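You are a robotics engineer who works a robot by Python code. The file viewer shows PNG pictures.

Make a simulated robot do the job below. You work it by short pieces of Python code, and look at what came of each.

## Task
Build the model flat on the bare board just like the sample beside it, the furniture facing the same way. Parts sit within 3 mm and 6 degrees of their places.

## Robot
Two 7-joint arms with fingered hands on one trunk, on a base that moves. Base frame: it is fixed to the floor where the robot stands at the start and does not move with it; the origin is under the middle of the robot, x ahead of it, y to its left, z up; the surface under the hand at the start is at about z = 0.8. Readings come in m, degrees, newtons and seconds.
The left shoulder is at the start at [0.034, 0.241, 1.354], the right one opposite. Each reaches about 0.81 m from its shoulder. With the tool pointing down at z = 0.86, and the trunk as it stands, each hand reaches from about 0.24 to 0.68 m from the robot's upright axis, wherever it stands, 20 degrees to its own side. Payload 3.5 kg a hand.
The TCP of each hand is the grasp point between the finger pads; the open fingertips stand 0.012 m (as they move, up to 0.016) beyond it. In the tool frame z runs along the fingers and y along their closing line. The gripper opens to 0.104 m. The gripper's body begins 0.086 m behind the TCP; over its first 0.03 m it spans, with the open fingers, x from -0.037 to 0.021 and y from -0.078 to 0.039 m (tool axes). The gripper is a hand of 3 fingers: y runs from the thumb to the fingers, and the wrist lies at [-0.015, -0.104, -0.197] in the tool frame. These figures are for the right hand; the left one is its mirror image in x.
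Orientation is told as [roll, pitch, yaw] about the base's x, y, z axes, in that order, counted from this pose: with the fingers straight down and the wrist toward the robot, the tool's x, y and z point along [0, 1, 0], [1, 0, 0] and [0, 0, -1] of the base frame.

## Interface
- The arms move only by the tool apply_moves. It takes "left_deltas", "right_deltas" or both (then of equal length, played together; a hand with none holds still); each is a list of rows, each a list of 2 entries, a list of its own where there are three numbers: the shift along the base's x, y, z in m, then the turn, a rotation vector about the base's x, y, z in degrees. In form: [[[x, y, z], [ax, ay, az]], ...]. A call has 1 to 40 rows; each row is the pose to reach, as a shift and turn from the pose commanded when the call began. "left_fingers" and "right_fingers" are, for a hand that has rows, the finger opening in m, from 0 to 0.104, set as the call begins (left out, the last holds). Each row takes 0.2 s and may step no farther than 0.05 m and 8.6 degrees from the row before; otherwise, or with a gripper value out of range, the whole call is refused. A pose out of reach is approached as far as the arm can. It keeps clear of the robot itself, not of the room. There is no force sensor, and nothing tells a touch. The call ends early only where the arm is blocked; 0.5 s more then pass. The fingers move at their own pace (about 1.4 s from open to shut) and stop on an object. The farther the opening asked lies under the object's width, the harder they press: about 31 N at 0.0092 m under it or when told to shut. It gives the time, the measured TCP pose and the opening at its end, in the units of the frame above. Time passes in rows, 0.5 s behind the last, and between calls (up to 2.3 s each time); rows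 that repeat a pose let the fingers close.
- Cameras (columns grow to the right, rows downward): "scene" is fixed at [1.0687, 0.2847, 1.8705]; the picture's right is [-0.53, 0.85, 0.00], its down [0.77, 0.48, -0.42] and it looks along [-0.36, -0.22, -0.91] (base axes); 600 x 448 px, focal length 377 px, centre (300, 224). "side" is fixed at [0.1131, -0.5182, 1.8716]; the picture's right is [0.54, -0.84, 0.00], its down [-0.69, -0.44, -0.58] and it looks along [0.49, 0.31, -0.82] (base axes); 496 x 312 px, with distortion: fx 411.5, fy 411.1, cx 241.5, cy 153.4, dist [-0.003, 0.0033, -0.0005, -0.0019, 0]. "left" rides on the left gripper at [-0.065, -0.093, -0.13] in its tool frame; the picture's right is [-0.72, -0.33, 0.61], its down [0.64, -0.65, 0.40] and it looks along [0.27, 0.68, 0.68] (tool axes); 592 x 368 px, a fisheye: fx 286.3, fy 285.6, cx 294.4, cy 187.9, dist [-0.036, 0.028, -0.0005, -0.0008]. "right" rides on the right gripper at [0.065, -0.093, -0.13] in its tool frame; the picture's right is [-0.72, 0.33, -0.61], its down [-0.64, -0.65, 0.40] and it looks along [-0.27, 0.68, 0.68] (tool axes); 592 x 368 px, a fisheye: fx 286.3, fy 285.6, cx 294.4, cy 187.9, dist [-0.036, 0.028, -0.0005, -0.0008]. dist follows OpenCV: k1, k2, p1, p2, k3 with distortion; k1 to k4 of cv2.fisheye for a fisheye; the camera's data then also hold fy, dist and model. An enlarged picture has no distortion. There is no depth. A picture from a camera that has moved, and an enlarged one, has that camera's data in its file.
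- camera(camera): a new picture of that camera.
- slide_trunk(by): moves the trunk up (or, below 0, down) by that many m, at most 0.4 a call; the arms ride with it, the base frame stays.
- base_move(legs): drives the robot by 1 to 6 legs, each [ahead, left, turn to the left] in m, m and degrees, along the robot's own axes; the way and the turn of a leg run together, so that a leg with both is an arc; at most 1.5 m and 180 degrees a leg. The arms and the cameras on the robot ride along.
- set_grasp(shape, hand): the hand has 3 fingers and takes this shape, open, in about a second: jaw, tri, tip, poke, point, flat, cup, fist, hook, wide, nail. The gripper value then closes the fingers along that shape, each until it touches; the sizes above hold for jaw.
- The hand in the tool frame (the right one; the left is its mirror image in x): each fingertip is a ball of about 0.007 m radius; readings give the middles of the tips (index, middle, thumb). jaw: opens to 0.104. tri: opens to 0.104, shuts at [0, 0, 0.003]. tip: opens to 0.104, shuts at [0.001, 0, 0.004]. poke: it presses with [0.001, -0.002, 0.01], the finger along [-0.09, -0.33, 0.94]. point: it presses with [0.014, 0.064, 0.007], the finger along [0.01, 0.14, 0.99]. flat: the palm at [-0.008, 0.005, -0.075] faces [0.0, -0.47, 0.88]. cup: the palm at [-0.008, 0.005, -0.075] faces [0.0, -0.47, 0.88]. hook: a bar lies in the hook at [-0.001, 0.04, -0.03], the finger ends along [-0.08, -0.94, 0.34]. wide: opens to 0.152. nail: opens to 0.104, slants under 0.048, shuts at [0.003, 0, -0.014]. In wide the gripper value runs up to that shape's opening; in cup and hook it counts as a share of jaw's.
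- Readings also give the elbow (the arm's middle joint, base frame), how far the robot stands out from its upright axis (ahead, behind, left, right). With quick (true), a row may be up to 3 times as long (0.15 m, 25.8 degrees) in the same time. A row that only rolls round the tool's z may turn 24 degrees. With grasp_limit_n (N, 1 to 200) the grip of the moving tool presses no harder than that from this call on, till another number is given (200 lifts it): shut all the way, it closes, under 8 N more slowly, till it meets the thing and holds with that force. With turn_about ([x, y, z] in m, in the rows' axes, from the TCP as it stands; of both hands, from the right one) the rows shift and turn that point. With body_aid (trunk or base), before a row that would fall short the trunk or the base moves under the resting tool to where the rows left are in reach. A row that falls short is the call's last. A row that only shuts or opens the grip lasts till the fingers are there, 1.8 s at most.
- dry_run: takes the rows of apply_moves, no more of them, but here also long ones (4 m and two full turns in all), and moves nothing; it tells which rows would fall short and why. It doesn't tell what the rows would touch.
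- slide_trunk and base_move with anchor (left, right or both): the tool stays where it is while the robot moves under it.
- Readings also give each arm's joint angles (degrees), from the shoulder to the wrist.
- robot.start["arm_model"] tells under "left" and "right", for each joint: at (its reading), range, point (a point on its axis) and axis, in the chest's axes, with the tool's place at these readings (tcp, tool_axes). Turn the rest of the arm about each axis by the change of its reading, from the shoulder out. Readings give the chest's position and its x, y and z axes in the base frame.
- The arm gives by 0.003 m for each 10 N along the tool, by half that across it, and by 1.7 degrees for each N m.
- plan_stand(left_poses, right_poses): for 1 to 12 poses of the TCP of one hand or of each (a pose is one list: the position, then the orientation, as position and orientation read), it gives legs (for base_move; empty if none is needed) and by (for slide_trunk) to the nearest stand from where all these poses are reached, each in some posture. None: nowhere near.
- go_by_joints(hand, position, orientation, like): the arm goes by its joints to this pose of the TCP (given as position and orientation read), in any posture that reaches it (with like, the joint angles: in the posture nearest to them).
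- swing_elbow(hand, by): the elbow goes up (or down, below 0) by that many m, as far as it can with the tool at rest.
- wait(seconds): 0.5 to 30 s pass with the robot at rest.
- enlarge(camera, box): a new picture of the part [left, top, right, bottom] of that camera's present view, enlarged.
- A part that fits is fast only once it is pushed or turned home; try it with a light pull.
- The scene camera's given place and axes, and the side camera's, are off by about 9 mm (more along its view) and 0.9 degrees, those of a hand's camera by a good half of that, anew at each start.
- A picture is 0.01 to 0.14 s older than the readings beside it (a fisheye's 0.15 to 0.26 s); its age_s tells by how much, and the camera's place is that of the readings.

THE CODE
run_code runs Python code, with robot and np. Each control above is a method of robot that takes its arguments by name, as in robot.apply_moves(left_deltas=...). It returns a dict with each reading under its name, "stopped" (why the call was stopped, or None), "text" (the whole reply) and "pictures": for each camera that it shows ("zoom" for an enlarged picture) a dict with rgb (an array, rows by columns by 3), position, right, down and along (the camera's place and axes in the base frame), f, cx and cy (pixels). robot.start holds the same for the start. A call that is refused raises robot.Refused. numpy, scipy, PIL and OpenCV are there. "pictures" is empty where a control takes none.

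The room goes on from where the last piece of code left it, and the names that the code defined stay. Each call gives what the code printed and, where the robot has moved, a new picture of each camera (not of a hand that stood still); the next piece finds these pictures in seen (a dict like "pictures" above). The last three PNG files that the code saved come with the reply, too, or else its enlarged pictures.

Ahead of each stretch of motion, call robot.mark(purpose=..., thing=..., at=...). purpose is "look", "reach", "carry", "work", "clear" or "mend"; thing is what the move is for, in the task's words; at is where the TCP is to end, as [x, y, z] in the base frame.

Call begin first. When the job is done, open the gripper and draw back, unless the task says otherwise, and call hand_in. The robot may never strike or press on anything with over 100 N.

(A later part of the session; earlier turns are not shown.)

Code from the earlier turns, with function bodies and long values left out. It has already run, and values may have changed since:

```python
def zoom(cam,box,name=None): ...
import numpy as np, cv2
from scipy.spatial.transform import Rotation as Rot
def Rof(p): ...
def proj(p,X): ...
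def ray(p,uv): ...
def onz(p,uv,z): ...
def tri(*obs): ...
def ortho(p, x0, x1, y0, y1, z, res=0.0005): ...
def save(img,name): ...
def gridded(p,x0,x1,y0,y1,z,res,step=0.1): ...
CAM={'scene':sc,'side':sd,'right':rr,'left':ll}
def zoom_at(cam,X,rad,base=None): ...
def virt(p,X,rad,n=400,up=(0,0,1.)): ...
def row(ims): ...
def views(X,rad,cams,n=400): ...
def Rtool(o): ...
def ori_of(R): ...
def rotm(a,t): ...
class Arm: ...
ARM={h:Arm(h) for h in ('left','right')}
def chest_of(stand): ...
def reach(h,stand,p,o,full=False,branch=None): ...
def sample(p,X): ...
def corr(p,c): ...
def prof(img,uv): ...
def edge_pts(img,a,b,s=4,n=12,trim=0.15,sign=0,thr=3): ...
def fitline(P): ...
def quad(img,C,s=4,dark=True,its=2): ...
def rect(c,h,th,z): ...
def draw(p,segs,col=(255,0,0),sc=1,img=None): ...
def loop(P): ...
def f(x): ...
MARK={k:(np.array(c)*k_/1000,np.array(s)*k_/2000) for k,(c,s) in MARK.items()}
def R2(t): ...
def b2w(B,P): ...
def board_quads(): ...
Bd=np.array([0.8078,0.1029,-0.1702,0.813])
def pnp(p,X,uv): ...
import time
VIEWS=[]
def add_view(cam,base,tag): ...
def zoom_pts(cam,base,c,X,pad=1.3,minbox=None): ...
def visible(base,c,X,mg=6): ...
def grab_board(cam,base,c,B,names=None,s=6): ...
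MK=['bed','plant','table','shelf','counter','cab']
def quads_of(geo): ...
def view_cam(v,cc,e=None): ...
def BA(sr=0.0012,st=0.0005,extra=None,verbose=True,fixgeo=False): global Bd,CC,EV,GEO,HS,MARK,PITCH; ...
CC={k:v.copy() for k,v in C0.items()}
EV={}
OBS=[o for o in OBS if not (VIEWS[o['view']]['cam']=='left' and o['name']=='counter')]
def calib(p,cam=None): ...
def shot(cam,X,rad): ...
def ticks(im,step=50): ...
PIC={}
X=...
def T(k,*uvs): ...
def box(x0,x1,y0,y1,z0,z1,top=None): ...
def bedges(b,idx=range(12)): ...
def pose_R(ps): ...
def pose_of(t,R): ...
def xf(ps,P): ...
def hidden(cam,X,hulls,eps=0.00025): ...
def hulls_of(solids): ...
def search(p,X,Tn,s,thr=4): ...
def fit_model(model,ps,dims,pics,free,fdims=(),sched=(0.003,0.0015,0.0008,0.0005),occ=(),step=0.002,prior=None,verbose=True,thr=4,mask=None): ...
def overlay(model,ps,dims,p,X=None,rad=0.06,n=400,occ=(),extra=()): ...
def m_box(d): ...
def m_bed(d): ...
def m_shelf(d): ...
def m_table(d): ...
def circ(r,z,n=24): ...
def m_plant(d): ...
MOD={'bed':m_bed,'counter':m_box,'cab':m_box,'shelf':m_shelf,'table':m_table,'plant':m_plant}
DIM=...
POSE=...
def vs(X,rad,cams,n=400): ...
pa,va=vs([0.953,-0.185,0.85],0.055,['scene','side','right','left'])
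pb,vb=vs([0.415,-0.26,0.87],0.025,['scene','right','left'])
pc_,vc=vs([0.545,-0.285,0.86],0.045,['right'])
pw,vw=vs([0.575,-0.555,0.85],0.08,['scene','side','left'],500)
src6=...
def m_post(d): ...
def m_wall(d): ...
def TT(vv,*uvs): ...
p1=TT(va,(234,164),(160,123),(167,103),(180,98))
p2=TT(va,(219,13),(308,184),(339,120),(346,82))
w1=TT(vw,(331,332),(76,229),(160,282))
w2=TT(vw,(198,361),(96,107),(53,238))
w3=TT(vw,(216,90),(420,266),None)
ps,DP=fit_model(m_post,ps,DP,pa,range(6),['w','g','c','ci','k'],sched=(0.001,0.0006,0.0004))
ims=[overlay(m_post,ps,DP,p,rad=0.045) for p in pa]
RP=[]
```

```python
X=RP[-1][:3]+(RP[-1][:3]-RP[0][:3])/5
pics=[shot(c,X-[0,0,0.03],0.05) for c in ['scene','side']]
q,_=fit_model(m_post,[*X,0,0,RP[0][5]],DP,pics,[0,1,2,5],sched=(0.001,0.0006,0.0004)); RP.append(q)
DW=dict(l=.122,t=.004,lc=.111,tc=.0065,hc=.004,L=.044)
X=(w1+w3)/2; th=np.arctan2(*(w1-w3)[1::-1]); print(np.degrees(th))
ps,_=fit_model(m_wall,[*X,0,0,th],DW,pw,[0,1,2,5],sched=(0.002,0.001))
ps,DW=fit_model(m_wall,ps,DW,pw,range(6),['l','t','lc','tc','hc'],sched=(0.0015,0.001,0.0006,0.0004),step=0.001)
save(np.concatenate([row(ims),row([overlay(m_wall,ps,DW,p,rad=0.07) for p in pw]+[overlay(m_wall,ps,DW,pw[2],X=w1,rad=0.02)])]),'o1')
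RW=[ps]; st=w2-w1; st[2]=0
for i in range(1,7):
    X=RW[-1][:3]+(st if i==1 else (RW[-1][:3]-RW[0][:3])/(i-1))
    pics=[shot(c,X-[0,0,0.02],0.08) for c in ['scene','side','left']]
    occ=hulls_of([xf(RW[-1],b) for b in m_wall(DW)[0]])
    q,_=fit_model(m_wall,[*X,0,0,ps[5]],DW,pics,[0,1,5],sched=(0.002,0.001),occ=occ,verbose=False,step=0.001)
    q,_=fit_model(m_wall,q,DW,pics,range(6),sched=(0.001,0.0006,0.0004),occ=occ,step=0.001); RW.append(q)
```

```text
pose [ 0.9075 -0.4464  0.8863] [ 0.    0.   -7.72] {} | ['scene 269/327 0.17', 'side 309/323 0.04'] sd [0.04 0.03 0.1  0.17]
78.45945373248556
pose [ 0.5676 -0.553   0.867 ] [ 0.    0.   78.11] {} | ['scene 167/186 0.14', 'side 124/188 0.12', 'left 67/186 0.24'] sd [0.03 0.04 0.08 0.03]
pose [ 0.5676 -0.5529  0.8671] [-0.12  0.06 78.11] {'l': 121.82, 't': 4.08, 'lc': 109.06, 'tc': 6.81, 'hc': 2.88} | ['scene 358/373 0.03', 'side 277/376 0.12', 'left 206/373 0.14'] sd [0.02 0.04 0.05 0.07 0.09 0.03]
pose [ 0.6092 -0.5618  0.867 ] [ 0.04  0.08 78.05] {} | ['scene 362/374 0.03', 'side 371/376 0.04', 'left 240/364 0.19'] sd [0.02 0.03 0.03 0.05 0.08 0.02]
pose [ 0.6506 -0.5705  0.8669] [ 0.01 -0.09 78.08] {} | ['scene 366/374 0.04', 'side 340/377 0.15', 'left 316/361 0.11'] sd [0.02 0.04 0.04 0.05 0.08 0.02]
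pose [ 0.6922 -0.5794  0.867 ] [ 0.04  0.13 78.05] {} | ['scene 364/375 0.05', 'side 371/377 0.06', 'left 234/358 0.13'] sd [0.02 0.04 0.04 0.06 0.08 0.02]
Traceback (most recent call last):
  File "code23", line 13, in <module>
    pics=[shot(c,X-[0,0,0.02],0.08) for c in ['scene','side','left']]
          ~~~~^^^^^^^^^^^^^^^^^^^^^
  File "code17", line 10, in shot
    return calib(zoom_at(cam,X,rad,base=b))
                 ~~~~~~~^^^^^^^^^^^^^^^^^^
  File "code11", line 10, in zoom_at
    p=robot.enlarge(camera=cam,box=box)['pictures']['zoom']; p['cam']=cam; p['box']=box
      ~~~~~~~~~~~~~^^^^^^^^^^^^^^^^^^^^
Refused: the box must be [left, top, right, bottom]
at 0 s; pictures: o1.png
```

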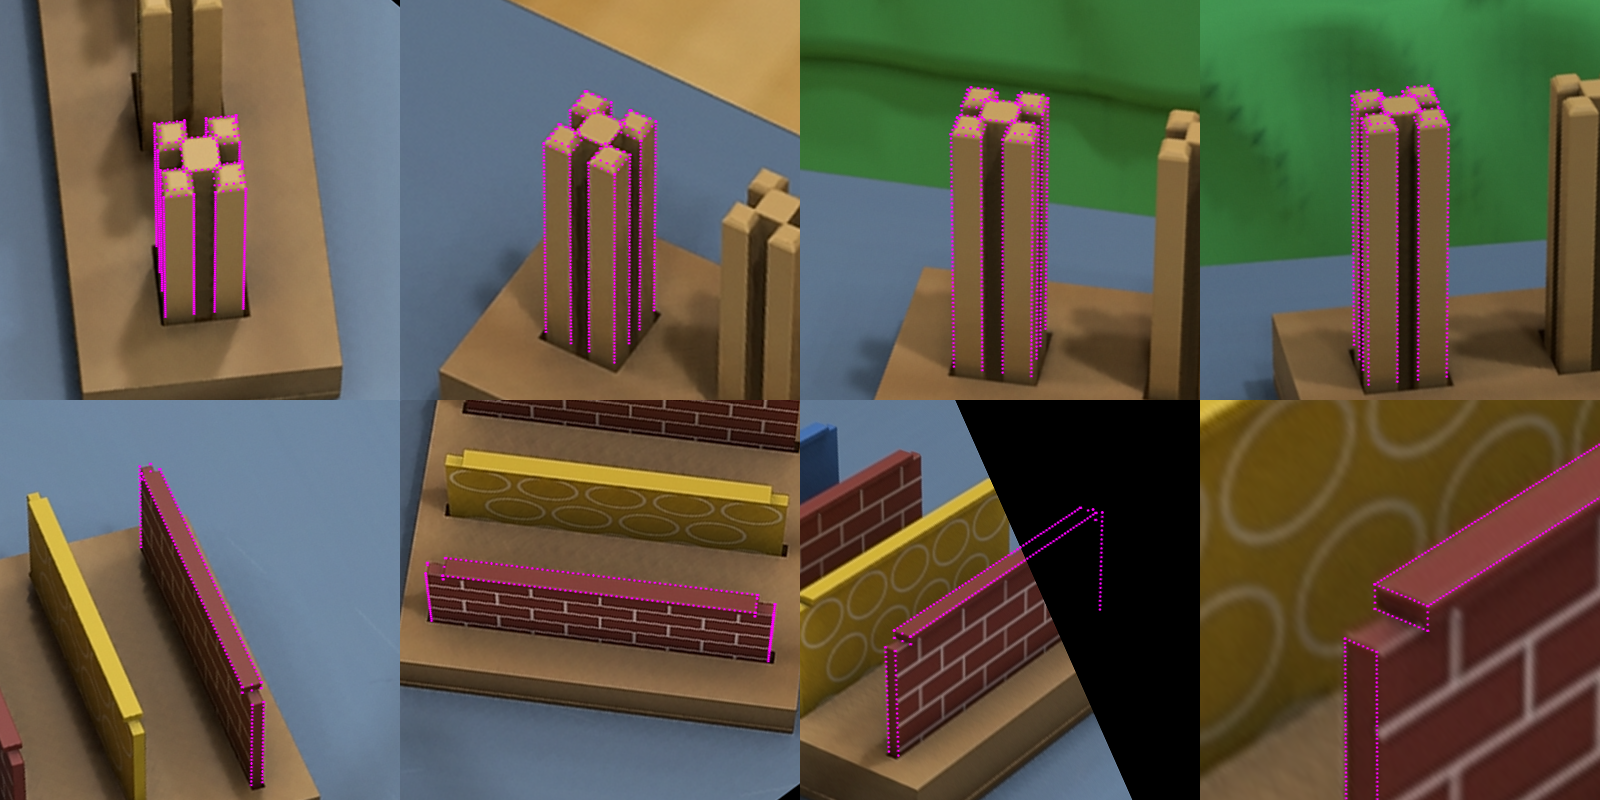

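```python
ex=lambda cc,B,geo,fr: np.array([(geo[0]-0.130)/0.00003])
r=BA(extra=ex)
for k in MK: print(k,MARK[k][0]*1000,MARK[k][1]*2000)
CUR={c:view_cam(VIEWS[i],CC,EV.get(i)) for i,c in enumerate(['scene','side','right','left'])}
def shots(cams,X,rad):
    out=[]
    for c in cams:
        try: out.append(shot(c,X,rad))
        except (robot.Refused,ValueError) as e: pass
    return out
# sample posts
ps0=np.array([0.4105,-0.2339,0.886]); SP={}
for key,X in {(-1,0):ps0}.items():
    pics=shots(['scene','right','left'],X-[0,0,0.03],0.05)
    q,_=fit_model(m_post,[*X,0,0,np.radians(-13)],DP,pics,[0,1,2,5],sched=(0.004,0.003,0.002,0.001,0.0005)); SP[key]=q
ims=[overlay(m_post,q,DP,p,rad=0.045) for p in pics]
save(row(ims),'o1')
p=shot('scene',[0,0,1.0],0.45); im=draw(p,loop(circ(0.16,0.95))+loop(circ(0.24,0.25))+loop(circ(0.16,1.05)));  save(im,'o2')
```

```text
0 scene start 60 rms mm 0.09 max 0.19 
1 side start 56 rms mm 0.06 max 0.11 
2 right start 44 rms mm 0.08 max 0.17 [ 0.01  0.03 -0.01  0.08  0.02  0.01]
3 left start 52 rms mm 0.07 max 0.21 [-0.02  0.   -0.01 -0.04 -0.04 -0.01]
scene [-0.11 -0.17 -0.27] [ 2.8 -5.4 10.9] +- [3.2 2.9 2.1]
side [-0.3   0.57  0.31] [-1.3 -4.   4.9] +- [2.6 2.3 2.7]
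left [-0.13 -0.37  0.11] [ 1.6  0.2 -2.8] +- [2.  1.8 2.7]
right [ 0.51  0.61 -0.2 ] [ 0.7 -2.2  3.2] +- [1.9 2.  2.7]
board [ 0.8002  0.1048 -0.1754  0.8255] -10.04911295227013 +- [2.3731 2.2421 3.1458 2.3989] pitch 0.13000203770531332 +- 3.00049036401031e-05 socket 0.018710512739325655
bed [ 64.9553 -65.0007] [45.3374 91.3113]
plant [-45.0106 -90.0205] [19.3117 19.3573]
table [-75.0136 -20.0091] [31.3348 31.4274]
shelf [28.0006 39.9637] [29.332  23.4164]
counter [-65.9972  88.045 ] [85.3266 31.358 ]
cab [94.9716 70.0074] [29.279  53.3669]
pose [ 0.4105 -0.2313  0.8917] [  0.     0.   -14.02] {} | ['scene 230/322 0.09', 'right 70/362 0.14', 'left 250/322 0.09'] sd [0.03 0.04 0.07 0.17]
at 0 s; pictures: o1.png, o2.png
```

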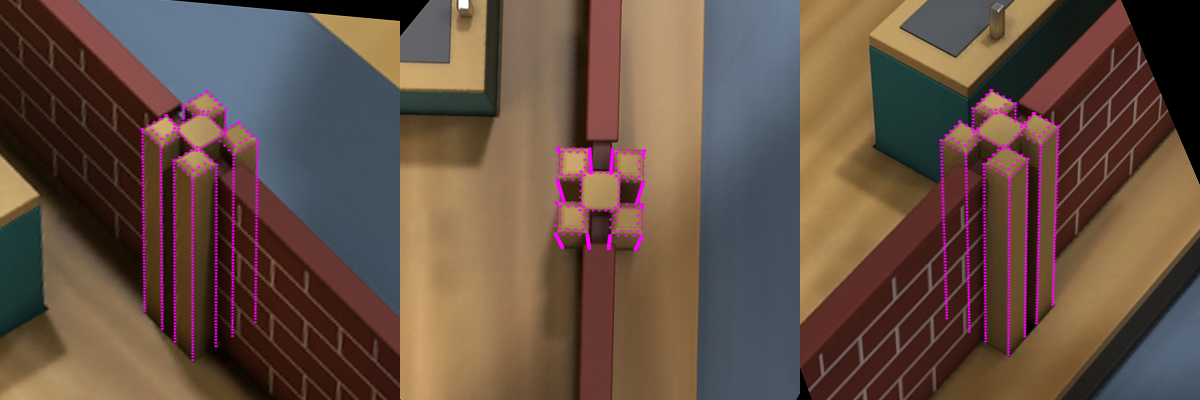

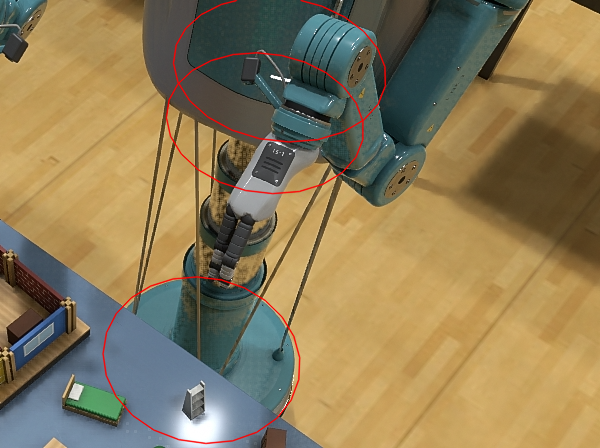

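```python
MARK={'bed':((65,-65),(45.4,91.4)),'plant':((-45,-90),(19.4,19.4)),'table':((-75,-20),(31.4,31.4)),'shelf':((28,40),(29.4,23.4)),'counter':((-66,88),(85.4,31.4)),'cab':((95,70),(29.4,53.4))}
GEO=np.r_[0.130,0.00936,np.concatenate([np.r_[np.array(MARK[k][0])/1000,np.array(MARK[k][1])/2000] for k in MK])]
r=BA(fixgeo=True,verbose=False)
tb=np.degrees(Bd[2]); PK={k:b2w(Bd,MARK[k][0]) for k in MK}; print(tb,PK)
def rch(h,st,p,yaw):
    return min(reach(h,st,p,[0,0,yaw],branch=-1),reach(h,st,np.array(p)+[0,0,0.07],[0,0,yaw],branch=-1))
# (pick xyz, pick yaws, turn)
jobs={'cab':([0.471,0.271,0.83],[111.1,-68.9],-121.2),'shelf':([0.462,0.135,0.835],[156.8,-23.2],13.2),'plant':([0.569,0.131,0.83],[-130,-100,-70,-40],0),
 'table':([1.054,0.172,0.835],[153.1,63.1,-26.9,-116.9],16.8),'counter':([1.06,0.29,0.835],[83.65,-96.35],176.3)}
tE=np.radians(-9.8); eu=np.array([np.cos(tE),np.sin(tE)]); ev=np.array([-eu[1],eu[0]])
NL=np.array([0.439,0.446]); FL=np.array([1.131,0.326])
out=[]
for s in (0.15,0.25,0.35,0.45):
  for hd in (-130,-115,-100,-85):
    for zc in (1.2,1.27):
      st=(*(NL+s*eu+0.23*ev),hd,zc); sc_={}
      for k,(p,ys,dy) in jobs.items():
        best=(-99,)
        for h in ARM:
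          for y in ys:
            a=rch(h,st,p,y)
            if a<=best[0]: continue
            for d in ([dy] if k not in('plant','table') else ([0,30,-30] if k=='plant' else [dy,dy-90,dy+90])):
              m=min(a,rch(h,st,PK[k]+[0,0,0.025],y+d))
              if m>best[0]: best=(int(m),h[0],y,round(d))
        sc_[k]=best
      sc_['bedL']=(int(rch('left',st,PK['bed']+[0,0,0.01],-190)),)
      out.append((sorted(v[0] for v in sc_.values()),s,hd,zc,sc_))
for o in sorted(out,key=lambda o:-sum(np.clip(o[0],-10,25)))[:10]: print(o[1:])
```

```text
-10.044337280830371 {'bed': array([0.8529, 0.0294, 0.8255]), 'plant': array([0.7402, 0.024 , 0.8255]), 'table': array([0.7229, 0.0982, 0.8255]), 'shelf': array([0.8348, 0.1393, 0.8255]), 'counter': array([0.7506, 0.2029, 0.8255]), 'cab': array([0.906 , 0.1571, 0.8255])}
(0.15, -130, 1.27, {'cab': (16, 'l', 111.1, -121), 'shelf': (31, 'l', 156.8, 13), 'plant': (26, 'l', -70, -30), 'table': (36, 'l', 63.1, 107), 'counter': (19, 'l', -96.35, 176), 'bedL': (33,)})
(0.15, -115, 1.2, {'cab': (19, 'l', -68.9, -121), 'shelf': (37, 'l', 156.8, 13), 'plant': (34, 'l', -100, -30), 'table': (33, 'l', -116.9, -73), 'counter': (14, 'l', -96.35, 176), 'bedL': (27,)})
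(0.15, -130, 1.2, {'cab': (12, 'l', 111.1, -121), 'shelf': (31, 'l', 156.8, 13), 'plant': (22, 'l', -70, -30), 'table': (38, 'l', 63.1, 107), 'counter': (19, 'l', -96.35, 176), 'bedL': (38,)})
(0.25, -130, 1.27, {'cab': (19, 'l', -68.9, -121), 'shelf': (31, 'l', 156.8, 13), 'plant': (36, 'l', -130, -30), 'table': (30, 'l', 63.1, 107), 'counter': (6, 'l', -96.35, 176), 'bedL': (48,)})
(0.25, -130, 1.2, {'cab': (19, 'l', -68.9, -121), 'shelf': (28, 'l', 156.8, 13), 'plant': (32, 'l', -100, -30), 'table': (30, 'l', 63.1, 107), 'counter': (-1, 'l', -96.35, 176), 'bedL': (46,)})
(0.35, -100, 1.2, {'cab': (7, 'r', 111.1, -121), 'shelf': (26, 'r', -23.2, 13), 'plant': (28, 'r', -40, -30), 'table': (32, 'l', 153.1, 107), 'counter': (26, 'l', 83.65, 176), 'bedL': (9,)})
(0.25, -85, 1.2, {'cab': (18, 'r', 111.1, -121), 'shelf': (30, 'r', -23.2, 13), 'plant': (35, 'r', -40, 0), 'table': (28, 'l', -116.9, 17), 'counter': (20, 'l', 83.65, 176), 'bedL': (-99,)})
(0.15, -115, 1.27, {'cab': (19, 'l', -68.9, -121), 'shelf': (19, 'l', 156.8, 13), 'plant': (40, 'l', -100, -30), 'table': (40, 'l', -116.9, -73), 'counter': (21, 'l', -96.35, 176), 'bedL': (-99,)})
(0.25, -85, 1.27, {'cab': (12, 'r', 111.1, -121), 'shelf': (26, 'r', -23.2, 13), 'plant': (29, 'r', -40, -30), 'table': (25, 'l', -116.9, 17), 'counter': (17, 'l', 83.65, 176), 'bedL': (-99,)})
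(0.35, -85, 1.2, {'cab': (15, 'r', 111.1, -121), 'shelf': (50, 'r', -23.2, 13), 'plant': (40, 'r', -40, -30), 'table': (11, 'r', -26.9, -73), 'counter': (23, 'l', 83.65, 176), 'bedL': (-99,)})
at 0 s; pictures: none, as the robot has not moved
```

```python
def sols(h,st,p,yaw,n=48):
    c,Rc=chest_of(st); r=ARM[h].ik(Rc.T@(np.array(p)-c),Rc.T@Rtool([0,0,yaw]),n)
    if r is None: return None
    Q,E,mg,W=r; mg=np.minimum(mg,Q[:,3]-15)
    ok=(np.hypot(E[:,0],E[:,1])>0.23)&((E@Rc.T+c)[:,2]>0.96)&(Q[:,5]<0)&(mg>0)
    return (Q[ok],mg[ok]) if ok.any() else None
def pathm(h,st,p0,y0,p1,y1,n=7,up=0.08):
    p0=np.array(p0);p1=np.array(p1)
    W=[(p0,y0)]+[(p0+(p1-p0)*t+[0,0,up],y0+(y1-y0)*t) for t in np.linspace(0,1,n)]+[(p1,y1)]
    prev=None
    for p,y in W:
        s=sols(h,st,p,y)
        if s is None: return -1
        Q,m=s
        if prev is not None:
            Dq=np.abs(Q[:,None]-prev[0][None]).max(-1); m=np.minimum(m,np.where(Dq<60,prev[1][None],-1).max(1))
        prev=(Q,m)
    return prev[1].max()
jobs['bed']=([0.534,-0.001,0.818],[10.3,-169.7],159.6)
out=[];t0=time.time()
for s in (0.15,0.22,0.3):
  for hd in (-125,-115,-105):
    for zc in (1.18,1.24):
      st=(*(NL+s*eu+0.22*ev),hd,zc); sc_={}
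      for k,(p,ys,dy) in jobs.items():
        sc_[k]={}
        for h in ARM:
          best=(-1,)
          for y in ys:
            if sols(h,st,p,y) is None: continue
            for d in {'plant':[0],'table':[dy,dy-90],'counter':[dy,dy-360],'bed':[dy,dy-360]}.get(k,[dy]):
              m=pathm(h,st,p,y,PK[k]+[0,0,p[2]-0.808],y+d)
              if m>best[0]: best=(int(m),y,round(d))
          if best[0]>0: sc_[k][h[0]]=best
      out.append(([max([-9]+[b[0] for b in v.values()]) for v in sc_.values()],s,hd,zc,sc_))
for o in sorted(out,key=lambda o:-sum(np.clip(o[0],-10,22)))[:8]: print(o[1:])
print(time.time()-t0)
```

```text
(0.15, -115, 1.18, {'cab': {'l': (1, -68.9, -121)}, 'shelf': {'l': (42, 156.8, 13)}, 'plant': {'l': (29, -100, 0)}, 'table': {'l': (30, -116.9, -73)}, 'counter': {'l': (10, -96.35, -184)}, 'bed': {'l': (20, -169.7, 160)}})
(0.22, -125, 1.24, {'cab': {'l': (1, -68.9, -121)}, 'shelf': {'l': (33, 156.8, 13)}, 'plant': {'l': (29, -100, 0)}, 'table': {'l': (21, -116.9, -73)}, 'counter': {'l': (5, -96.35, -184)}, 'bed': {'l': (17, -169.7, 160)}})
(0.15, -125, 1.18, {'cab': {}, 'shelf': {'l': (34, 156.8, 13)}, 'plant': {'l': (22, -70, 0)}, 'table': {'l': (24, -116.9, -73)}, 'counter': {'l': (10, -96.35, -184)}, 'bed': {'l': (14, -169.7, 160)}})
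(0.15, -125, 1.24, {'cab': {}, 'shelf': {'l': (33, 156.8, 13)}, 'plant': {'l': (24, -70, 0)}, 'table': {'l': (29, -116.9, -73)}, 'counter': {'l': (5, -96.35, -184)}, 'bed': {'l': (18, -169.7, 160)}})
(0.15, -115, 1.24, {'cab': {'l': (6, -68.9, -121)}, 'shelf': {'l': (34, 156.8, 13)}, 'plant': {'l': (34, -130, 0)}, 'table': {'l': (34, -116.9, -73)}, 'counter': {'l': (16, -96.35, -184)}, 'bed': {}})
(0.15, -105, 1.18, {'cab': {'l': (10, -68.9, -121)}, 'shelf': {'l': (18, 156.8, 13)}, 'plant': {'l': (40, -100, 0)}, 'table': {'l': (37, -116.9, -73)}, 'counter': {'l': (12, -96.35, -184)}, 'bed': {}})
(0.3, -125, 1.18, {'cab': {'l': (1, -68.9, -121)}, 'shelf': {'l': (25, 156.8, 13)}, 'plant': {'l': (32, -100, 0)}, 'table': {'l': (30, 153.1, 17)}, 'counter': {}, 'bed': {'l': (13, -169.7, 160)}})
(0.22, -115, 1.18, {'cab': {'l': (4, -68.9, -121)}, 'shelf': {'l': (27, 156.8, 13)}, 'plant': {'l': (36, -130, 0)}, 'table': {'l': (27, 153.1, 17)}, 'counter': {}, 'bed': {'l': (5, -169.7, 160)}})
21.361382961273193
at 0 s; pictures: none, as the robot has not moved
```

```python
SOCK=[(1,-1),(1,0),(1,1),(0,1),(-1,1),(0,-1),(0,0)]
WALLS=[('yellow',(1,-.5),0),('blue',(1,.5),0),('white',(0,-.5),0),('brick',(.5,1),1),('brick',(-.5,1),1),('brick',(.5,-1),1),('brick',(.5,0),1)]
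def st_far(s,d,hd,zc): return (*(FL-s*ev+d*eu),hd,zc)
def stat(h,st,p,y,up=0.05):
    a=sols(h,st,p,y); b=sols(h,st,np.array(p)+[0,0,up],y)
    return -1 if a is None or b is None else int(min(a[1].max(),b[1].max()))
res_=[];t0=time.time()
for s in (0.2,0.25,0.3,0.35,0.4,0.45,0.5):
  for hd in (-180,-190,-200,-210,-220,-230):
    for zc in (1.2,1.26):
      st=st_far(s,0.22,hd,zc)
      c=stat('left',st,PK['counter']+[0,0,.03],-280); b=stat('right',st,PK['bed']+[0,0,.01],-190)
      pp=[max(stat('left',st,[*q[:2],0.88],y) for y in (-188,-98)) for q in RP]
      so=[max(stat('left',st,b2w(Bd,np.array(g)*.13)+[0,0,.055],y) for y in (-190,-280)) for g in SOCK]
      wp=[stat('left',st,[*(RW[0][:2]+(RW[1]-RW[0])[:2]*i),0.86],-192) for i in range(7)]
      wl=[stat('left',st,b2w(Bd,np.array(g)*.13)+[0,0,.055],-280 if t else -190,0.09) for n_,g,t in WALLS]
      res_.append((s,hd,zc,c,b,pp,so,wp,wl))
print(time.time()-t0)
print('counter+bed'); [print(o[:5]) for o in sorted(res_,key=lambda o:-min(o[3],o[4]))[:5]]
print('posts'); [print(o[:7]) for o in sorted(res_,key=lambda o:-np.clip(o[5]+o[6],-1,25).sum()-10*min(o[5]+o[6]))[:6]]
print('walls'); [print(o[:3],o[7:]) for o in sorted(res_,key=lambda o:-np.clip(o[7]+o[8],-1,25).sum()-10*min(o[7]+o[8]))[:6]]
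print('B'); 
for s in (0.15,0.22,0.3):
  for hd in (-125,-115,-105):
    for zc in (1.2,1.25):
      st=(*(NL+s*eu+0.23*ev),hd,zc)
      print(s,hd,zc,'cab',stat('left',st,PK['cab']+[0,0,.03],-100),'shelf',int(pathm('left',st,jobs['shelf'][0],-203.2,PK['shelf']+[0,0,.035],-190)),'plant',int(pathm('left',st,jobs['plant'][0],-140,PK['plant']+[0,0,.03],-130)),'table',[int(pathm('left',st,jobs['table'][0],-116.9,PK['table']+[0,0,.03],y)) for y in(-100,-190)],'counter',stat('left',st,jobs['counter'][0],-96.35))
```

```text
34.85755467414856
counter+bed
(0.35, -210, 1.2, 20, 17)
(0.5, -230, 1.2, 15, 17)
(0.4, -220, 1.2, 31, 14)
(0.4, -220, 1.26, 16, 13)
(0.45, -230, 1.2, 38, 10)
posts
(0.2, -200, 1.26, 15, -1, [1, 6, 9, 16, 25, 34, 34], [27, 26, 37, 43, 22, 50, 57])
(0.2, -180, 1.26, -1, 20, [9, 13, 18, 25, 33, 42, 52], [48, 47, 28, 10, -1, 49, 34])
(0.2, -190, 1.26, -1, 8, [2, 9, 15, 19, 27, 37, 43], [37, 36, 41, 24, -1, 45, 45])
(0.2, -180, 1.2, -1, 22, [7, 13, 15, 20, 28, 38, 48], [43, 43, 30, 12, -1, 45, 36])
(0.2, -190, 1.2, -1, 10, [2, 8, 12, 15, 23, 32, 37], [33, 32, 42, 28, -1, 44, 49])
(0.2, -210, 1.26, 42, -1, [-1, 0, 7, 16, 25, 31, 31], [20, 17, 26, 57, 42, 51, 48])
walls
(0.45, -230, 1.26) ([39, 40, 37, 38, 35, 32, 30], [12, 26, 27, 47, 10, 17, 33])
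(0.45, -230, 1.2) ([40, 40, 38, 40, 35, 31, 26], [9, 24, 25, 50, 26, 14, 30])
(0.4, -220, 1.2) ([29, 42, 37, 40, 36, 35, 32], [7, 25, 26, 44, 17, 20, 33])
(0.4, -230, 1.26) ([13, 32, 43, 42, 37, 35, 31], [2, 24, 19, 48, 36, 14, 25])
(0.45, -220, 1.26) ([38, 47, 42, 40, 35, 34, 32], [20, 21, 31, 31, -1, 26, 44])
(0.5, -230, 1.26) ([44, 41, 37, 34, 33, 29, 24], [22, 23, 29, 36, -1, 22, 42])
B
0.15 -125 1.2 cab 10 shelf 32 plant 25 table [10, 25] counter 18
0.15 -125 1.25 cab 14 shelf 33 plant 29 table [14, 30] counter 23
0.15 -115 1.2 cab 14 shelf 37 plant 35 table [16, 32] counter 16
0.15 -115 1.25 cab 18 shelf 26 plant 39 table [20, 36] counter 21
0.15 -105 1.2 cab 20 shelf -1 plant 46 table [25, 40] counter 16
0.15 -105 1.25 cab 24 shelf -1 plant 50 table [28, 44] counter 22
0.22 -125 1.2 cab 2 shelf 32 plant 30 table [5, 20] counter 4
0.22 -125 1.25 cab 7 shelf 33 plant 33 table [10, 24] counter 10
0.22 -115 1.2 cab 7 shelf 15 plant 40 table [12, 23] counter 2
0.22 -115 1.25 cab 12 shelf -1 plant 44 table [15, 27] counter 8
0.22 -105 1.2 cab 15 shelf -1 plant 42 table [20, 27] counter 4
0.22 -105 1.25 cab 19 shelf -1 plant 40 table [23, 31] counter 10
0.3 -125 1.2 cab -1 shelf 13 plant 36 table [0, 8] counter -1
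0.3 -125 1.25 cab 3 shelf -1 plant 39 table [5, 12] counter -1
0.3 -115 1.2 cab 4 shelf -1 plant 42 table [6, 10] counter -1
0.3 -115 1.25 cab 9 shelf -1 plant 39 table [11, 15] counter -1
0.3 -105 1.2 cab 13 shelf -1 plant 27 table [14, 16] counter -1
0.3 -105 1.25 cab 18 shelf -1 plant 24 table [18, 20] counter -1
at 0 s; pictures: none, as the robot has not moved
```

```python
CUR={c:view_cam(VIEWS[i],CC,EV.get(i)) for i,c in enumerate(['scene','side','right','left'])}
for k in MOD:
    PIC[k]=[calib(p) for p in PIC[k]]
    DIM[k]={a:b*0.990 for a,b in DIM[k].items()}
    q=POSE[k].copy(); q[:2]=np.array([0.8002,0.1048])+(q[:2]-[0.8044,0.1066])*0.9903; q[2]+=0.005
    fr=[0,1,2,5] if k!='plant' else [0,1,2]
    POSE[k],_=fit_model(MOD[k],q,DIM[k],PIC[k],fr,sched=(0.002,0.001,0.0005))
pp,vv=vs(PK['table'],0.03,['left','side','right'])
pb_,vb_=vs(POSE['bed'][:3]+[0,0.035,0.012],0.03,['left'])
ims=[]
for v in vv:
    q=b2w(Bd,rect(MARK['table'][0],MARK['table'][1],0,0)); ims.append(draw(v,loop(q-[0,0,0.003]),(255,0,255)))
def tipw(rd,h):
    R=Rtool(rd[h+'_orientation']); return np.array(rd[h+'_position'])+np.array(rd[h+'_fingertips'])@R.T
rd=robot.start; ims2=[]
for cam,h in (('left','left'),('right','right')):
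    tp=tipw(rd,h)
    for X,tt_ in ((tp[:2].mean(0),tp[:2]),(tp[2],tp[2:])):
        p=shot(cam,X,0.03); v=virt(p,X,0.025); im=v['rgb'].copy()
        for x in tt_:
            u=proj(v,x); cv2.circle(im,tuple(u.astype(int)),int(0.007*v['f']/np.linalg.norm(x-v['position'])),(255,0,255),1)
        ims2.append(im)
save(np.concatenate([row(ims+[ticks(vb_[0]['rgb'])]),row(ims2)]),'o1')
ims2=[]
for cam in ('scene','side'):
  for h in ('left','right'):
    tp=tipw(rd,h); X=tp.mean(0)+[0,0,0.02]
    p=shot(cam,X,0.1); v=virt(p,X,0.09,500); im=v['rgb'].copy()
    for x in tp:
        u=proj(v,x); cv2.circle(im,tuple(u.astype(int)),int(0.007*v['f']/np.linalg.norm(x-v['position'])),(255,0,255),1)
    ims2.append(im)
save(np.concatenate([row(ims2[:2]),row(ims2[2:])]),'o2')
```

```text
pose [ 0.5328 -0.0021  0.8038] [  0.     0.   -79.69] {} | ['scene 176/202 0.11', 'side 156/194 0.10', 'left 175/202 0.07', 'right 153/193 0.14'] sd [0.04 0.02 0.07 0.06]
pose [1.0534 0.2868 0.804 ] [  0.     0.   173.66] {} | ['scene 98/150 0.04', 'side 220/234 0.08', 'left 212/234 0.04', 'right 119/234 0.15'] sd [0.05 0.03 0.04 0.05]
pose [0.4703 0.2676 0.8046] [ 0.    0.   21.08] {} | ['scene 153/174 0.08', 'side 156/174 0.05'] sd [0.04 0.04 0.07 0.1 ]
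pose [0.4609 0.1333 0.8053] [ 0.    0.   66.77] {} | ['scene 191/193 0.06', 'side 153/195 0.07', 'left 168/200 0.03'] sd [0.04 0.03 0.1  0.13]
pose [1.0475 0.1698 0.8053] [  0.     0.   153.16] {} | ['scene 105/125 0.03', 'side 190/199 0.06', 'left 198/210 0.09', 'right 195/210 0.13'] sd [0.04 0.03 0.04 0.13]
pose [0.5676 0.129  0.805 ] [0. 0. 0.] {} | ['scene 74/75 0.06', 'side 71/74 0.05', 'left 57/75 0.07', 'right 64/74 0.09'] sd [0.04 0.05 0.07]
at 0 s; pictures: o1.png, o2.png
```

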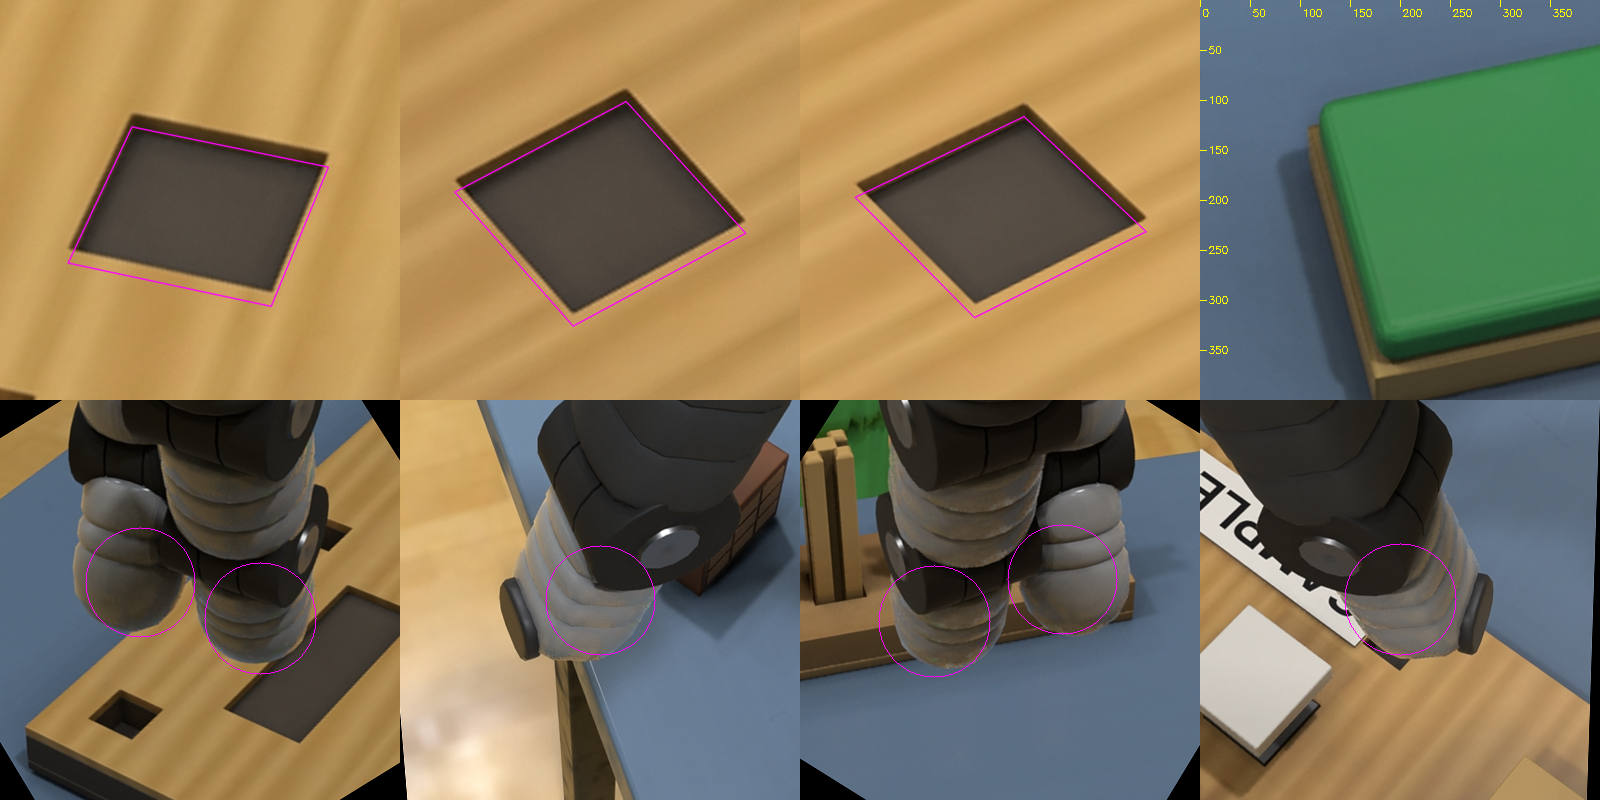

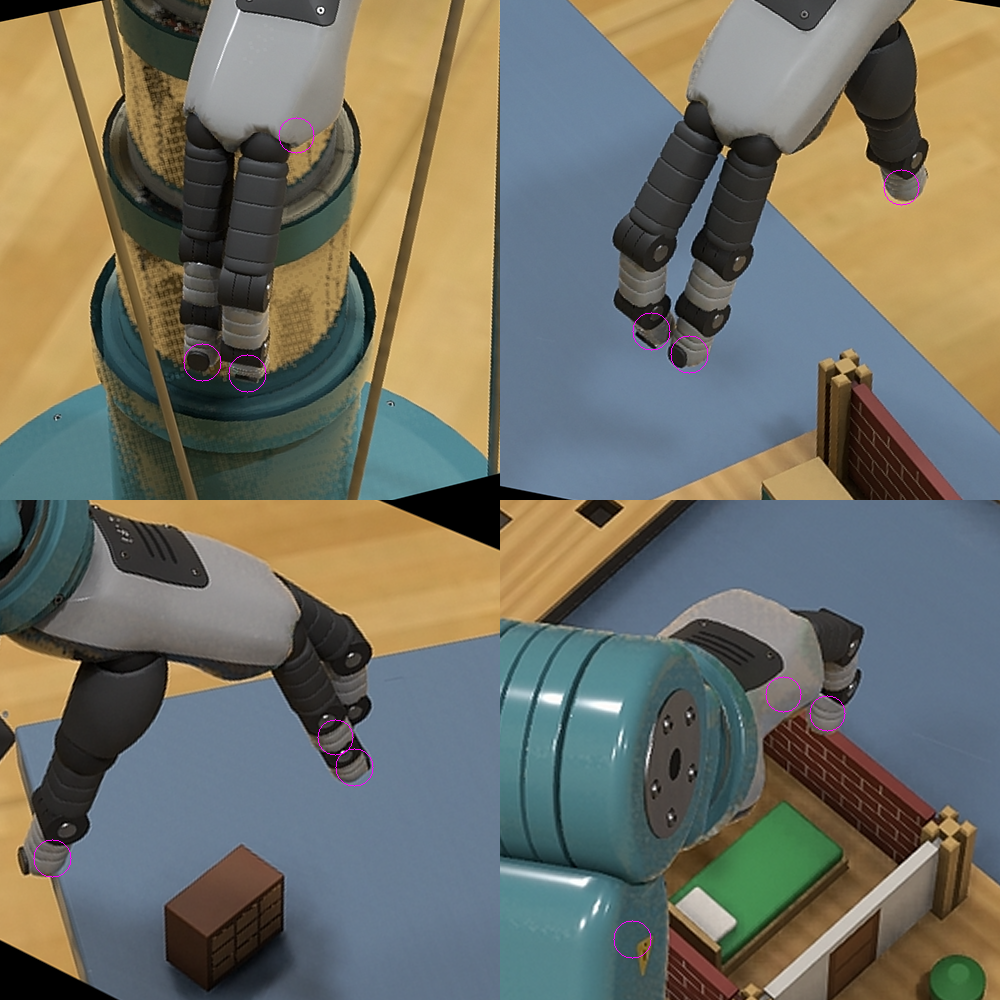

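```python
src7=r'''
from scipy.spatial.transform import Slerp
RD=dict(robot.start); LOG=[]
def upd(r,show=True):
    RD.update({k:v for k,v in r.items() if k not in('pictures',)}); LOG.append({k:v for k,v in r.items() if k!='pictures'})
    if show:
        print('t',r.get('clock'),'stopped',r.get('stopped'),'base',r.get('robot x, y, heading'))
        for h in('left','right'):
            if h+'_position' in r: print(' ',h,r[h+'_position'],r[h+'_orientation'],'gap',r[h+'_finger_gap'],'q',r[h+'_joint angles'])
    return r
def tcp(h): return np.array(RD[h+'_position'],float),Rtool(RD[h+'_orientation'])
def asR(o): 
    if np.isscalar(o): return Rtool([0,0,o])
    return Rtool(o) if np.shape(o)==(3,) else np.asarray(o)
def plan(p0,R0_,wps,acc=0.5,wmax=40):
    # wps: (position, orientation, speed m/s, blend radius)
    P=[np.array(p0,float)]+[np.array(w[0],float) for w in wps]; Rs=[R0_]+[asR(w[1]) for w in wps]; V=[w[2] for w in wps]; Bl=[0]+[w[3] if len(w)>3 else 0 for w in wps]
    n=len(wps); Ls=[np.linalg.norm(P[i+1]-P[i]) for i in range(n)]
    u=np.linspace(0,n,n*200+1); seg=np.minimum(u.astype(int),n-1); fr=u-seg; Pa=np.array(P)
    X=Pa[seg]+(Pa[seg+1]-Pa[seg])*fr[:,None]
    for i in range(1,n):
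        if Bl[i]<=0 or min(Ls[i-1],Ls[i])<1e-6: continue
        a=min(Bl[i]/Ls[i-1],0.5); b=min(Bl[i]/Ls[i],0.5); m=(u>=i-a)&(u<=i+b); t=np.where(u[m]<i,(u[m]-i+a)/a/2,0.5+(u[m]-i)/b/2)[:,None]
        X[m]=(1-t)**2*(P[i]+(P[i-1]-P[i])*a)+2*t*(1-t)*P[i]+t*t*(P[i]+(P[i+1]-P[i])*b)
    RR=Slerp(np.arange(n+1),Rot.from_matrix(np.array(Rs)))(u)
    dp=np.linalg.norm(np.diff(X,axis=0),axis=1); da=np.degrees((RR[1:]*RR[:-1].inv()).magnitude())
    ds=np.maximum(np.maximum(dp,da/wmax*0.23),1e-9); vm=np.minimum(0.23,np.array(V)[seg[:-1]]*ds/np.maximum(dp,1e-12))
    v=np.r_[0,np.minimum(vm[1:],vm[:-1]),0]
    for i in range(1,len(v)): v[i]=min(v[i],np.sqrt(v[i-1]**2+2*acc*ds[i-1]))
    for i in range(len(v)-2,-1,-1): v[i]=min(v[i],np.sqrt(v[i+1]**2+2*acc*0.5*ds[i]))
    T=np.r_[0,np.cumsum(2*ds/np.maximum(v[1:]+v[:-1],1e-9))]
    def rows(N):
        ui=np.interp(np.arange(1,N+1)/N*T[-1],T,np.arange(len(u))); Xi=np.stack([np.interp(ui,np.arange(len(u)),X[:,k]) for k in range(3)],1)
        Ri=Slerp(np.arange(len(u)),RR)(np.clip(ui,0,len(u)-1)); rv=(Ri*Rot.from_matrix(R0_).inv()).as_rotvec(degrees=True)
        return [[(x-P[0]).round(5).tolist(),r.round(3).tolist()] for x,r in zip(Xi,rv)]
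    return max(1,int(np.ceil(T[-1]/0.2))),rows
def rows_for(left=None,right=None,start=None):
    pl={h:plan(*((start or {}).get(h) or tcp(h)),w) for h,w in(('left',left),('right',right)) if w}
    N=max(v[0] for v in pl.values()); return {h+'_deltas':v[1](N) for h,v in pl.items()}
def dry(left=None,right=None):
    kw=rows_for(left,right); r=robot.dry_run(**kw); print(len(list(kw.values())[0]),'rows:',r['text']); return r
def go(left=None,right=None,lf=None,rf=None,start=None,**k):
    kw=rows_for(left,right,start)
    if lf is not None: kw['left_fingers']=lf
    if rf is not None: kw['right_fingers']=rf
    r=robot.apply_moves(**kw,**k); return upd(r)
def grip(left=None,right=None,limit=None,n=1):
    kw={}; z=[[[0,0,0],[0,0,0]]]*n
    if left is not None: kw.update(left_deltas=z,left_fingers=left)
    if right is not None: kw.update(right_deltas=z,right_fingers=right)
    if limit: kw['grasp_limit_n']=limit
    return upd(robot.apply_moves(**kw))
def refresh(cams=('left','right')):
    for c in cams:
        r=robot.camera(camera=c); CAM[c]=r['pictures'][c]; CUR[c]=corr({k:v for k,v in CAM[c].items() if k!='rgb'},CC[c])
def grab_quads(cam,names=None,s=0.003,tol=0.0004):
    base=CAM[cam]; cur=dict(base); cur.update({k:CUR[cam][k] for k in('position','right','down','along')}); out={}
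    for k,q in quads_of(GEO).items():
        if (names is not None and k not in names) or k in USED: continue
        X=b2w(Bd,q)
        if not visible(cur,np.zeros(6),X): continue
        try: p=zoom_pts(cam,cur,np.zeros(6),X,pad=1.5)
        except robot.Refused: continue
        pc=calib(p); uv0=proj(pc,X); pxm=np.linalg.norm(uv0-uv0.mean(0),axis=1).mean()/np.linalg.norm(X-X.mean(0),axis=1).mean()
        C,e=quad(p['rgb'],uv0,max(4,s*pxm))
        if C is None or e/pxm>0.00012: continue
        W=onz(pc,C,Bd[3])-X
        if np.abs(W-W.mean(0)).max()>tol+0.008*np.ptp(X,axis=0).max(): continue
        out[k]=(ray(p,C)@Rof(p).T,W.mean(0))
    if out:
        md=np.median([o[1] for o in out.values()],axis=0); print(cam,len(out),'quads, offset mm',(md[:2]*1000).round(2),list(out))
    return out
USED=set()
def add_hand_view(cam,tag,**k):
    o=grab_quads(cam,**k)
    if len(o)<2: print(cam,'too few quads'); return None
    v=add_view(cam,CAM[cam],tag); VIEWS[v]['tcp']=tcp(cam)[0]; VIEWS[v]['rd']=dict(RD)
    for n,x in o.items(): OBS.append(dict(view=v,name=n,d=x[0]))
    return v
def setcur(vs_):
    for c,i in (('scene',0),('side',1)): CUR[c]=view_cam(VIEWS[i],CC)
    for v in vs_:
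        if v is not None: CUR[VIEWS[v]['cam']]=view_cam(VIEWS[v],CC,EV.get(v))
'''
open('mv.py','w').write(src7); exec(src7)
ZT=0.805
gb=np.r_[POSE['bed'][:2],0.885]; gc=np.r_[POSE['cab'][:2],0.895]
robot.mark(purpose='reach',thing='bed and chest of drawers',at=gb.tolist())
upd(robot.slide_trunk(by=-0.11))
L_=[(gc+[0,0,0.03],21.1,0.2,0.03),(gc,21.1,0.12)]; R_=[(gb+[0,-0.03,0.075],8,0.2,0.06),(gb,10.3,0.15)]
r=dry(L_,R_); print(r.keys())
```

```text
t 1.9 stopped None base [0.0045, 0.0006, -0.1]
  left [0.3945, 0.1154, 0.9858] [0.1, 0.7, -0.1] gap 0.1037 q [17.2, -7.9, -23.4, 136.5, -18.1, -114.9, 10.7]
  right [0.5065, -0.2677, 0.9957] [-0.1, -0.1, 0.1] gap 0.1036 q [32.9, 26.4, -10.5, 117.0, 24.0, -100.4, 20.6]
12 rows: every row is in reach
left fingertips at the last pose, as now bent (base frame): [[0.527, 0.282, 0.89], [0.522, 0.299, 0.889], [0.416, 0.246, 0.892]]
right fingertips at the last pose, as now bent (base frame): [[0.588, 0.014, 0.881], [0.592, -0.003, 0.88], [0.474, -0.013, 0.882]]
dict_keys(['stopped', 'text', 'every row is in reach', 'left fingertips at the last pose, as now bent (base frame)', 'right fingertips at the last pose, as now bent (base frame)', 'pictures'])
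at 2 s; pictures: scene, right, left, side
```

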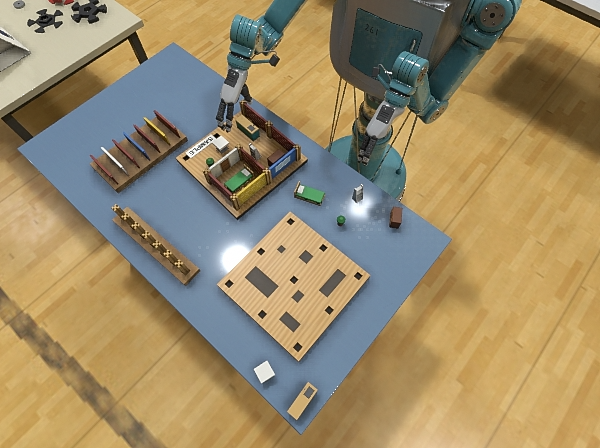

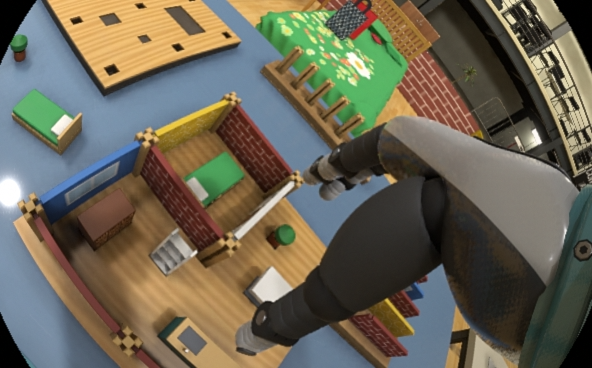

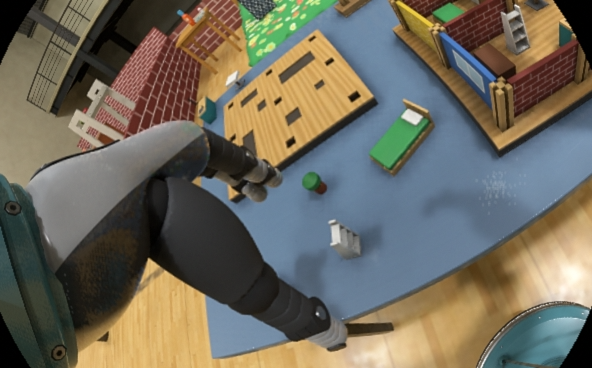

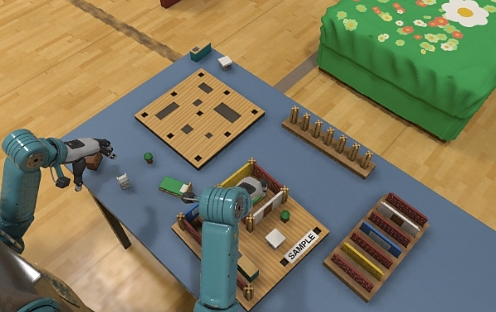

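```python
refresh(); v1=add_hand_view('left','low'); v2=add_hand_view('right','low')
go(L_,R_,lf=0.072,rf=0.064)
print(RD['left_fingertips'],RD['right_fingertips'])
refresh(); v3=add_hand_view('left','overcab'); v4=add_hand_view('right','overbed')
r=BA(fixgeo=True)
```

```text
left 12 quads, offset mm [-2.05  0.35] ['s00', 's10', 's20', 's01', 's11', 's21', 's22', 'bed', 'plant', 'table', 'shelf', 'cab']
right 6 quads, offset mm [-2.45 -1.34] ['s00', 's10', 's20', 's01', 'plant', 'table']
t 4.9 stopped None base [0.0046, 0.0006, -0.1]
  left [0.4699, 0.2664, 0.8932] [-0.2, 0.0, 21.3] gap 0.0732 q [15.1, 14.2, -9.3, 118.3, -3.5, -93.6, 31.7]
  right [0.5327, -0.002, 0.883] [-0.1, 0.2, 10.2] gap 0.0634 q [45.1, 6.0, -52.2, 87.8, 9.9, -80.2, 42.9]
[[-0.0058, 0.0429, 0.0049], [0.0115, 0.0437, 0.0041], [-0.0005, -0.0428, 0.0023]] [[0.0061, 0.0388, 0.0037], [-0.0114, 0.0384, 0.0039], [0.0002, -0.0402, 0.0032]]
left 4 quads, offset mm [-2.13 -1.62] ['s01', 's02', 's12', 'counter']
right 11 quads, offset mm [1.8  0.18] ['s01', 's11', 's21', 's12', 's22', 'bed', 'plant', 'table', 'shelf', 'counter', 'cab']
0 scene start 60 rms mm 0.08 max 0.18 
1 side start 56 rms mm 0.06 max 0.11 
2 right start 44 rms mm 0.10 max 0.17 [-0.02  0.   -0.03 -0.32  0.02 -0.16]
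3 left start 52 rms mm 0.08 max 0.24 [ 0.03  0.02 -0.02 -0.41 -0.21 -0.69]
4 left low 48 rms mm 0.09 max 0.21 [-0.07 -0.   -0.04  0.13  0.01  0.08]
5 right low 24 rms mm 0.07 max 0.17 [ 0.09 -0.01 -0.02  1.26  0.33  0.13]
6 left overcab 16 rms mm 0.07 max 0.12 [-0.01  0.02  0.05  0.15  0.24  0.56]
7 right overbed 44 rms mm 0.11 max 0.21 [-0.05  0.05  0.03 -0.37 -0.43  0.03]
scene [-0.12 -0.26 -0.48] [-0.1 -5.4 11.6] +- [2.5 2.5 2. ]
side [-0.3   0.44  0.12] [-3.1 -2.9  4.8] +- [2.  2.1 2.4]
left [-0.28 -0.5   0.  ] [ 0.8 -0.1 -2.2] +- [1.7 1.4 2. ]
right [ 0.65  0.57 -0.35] [ 0.6 -1.9  3.5] +- [1.7 1.6 2. ]
board [ 0.8008  0.1031 -0.1793  0.8248] -10.274314080512628 +- [1.3463 1.9135 2.156  2.2641] pitch 0.13000009704462234 +- 1.0007180274221372e-06 socket 0.018719807330718215
at 5 s; pictures: scene, right, left, side, 242_zoom.png, 243_zoom.png, 244_zoom.png
```

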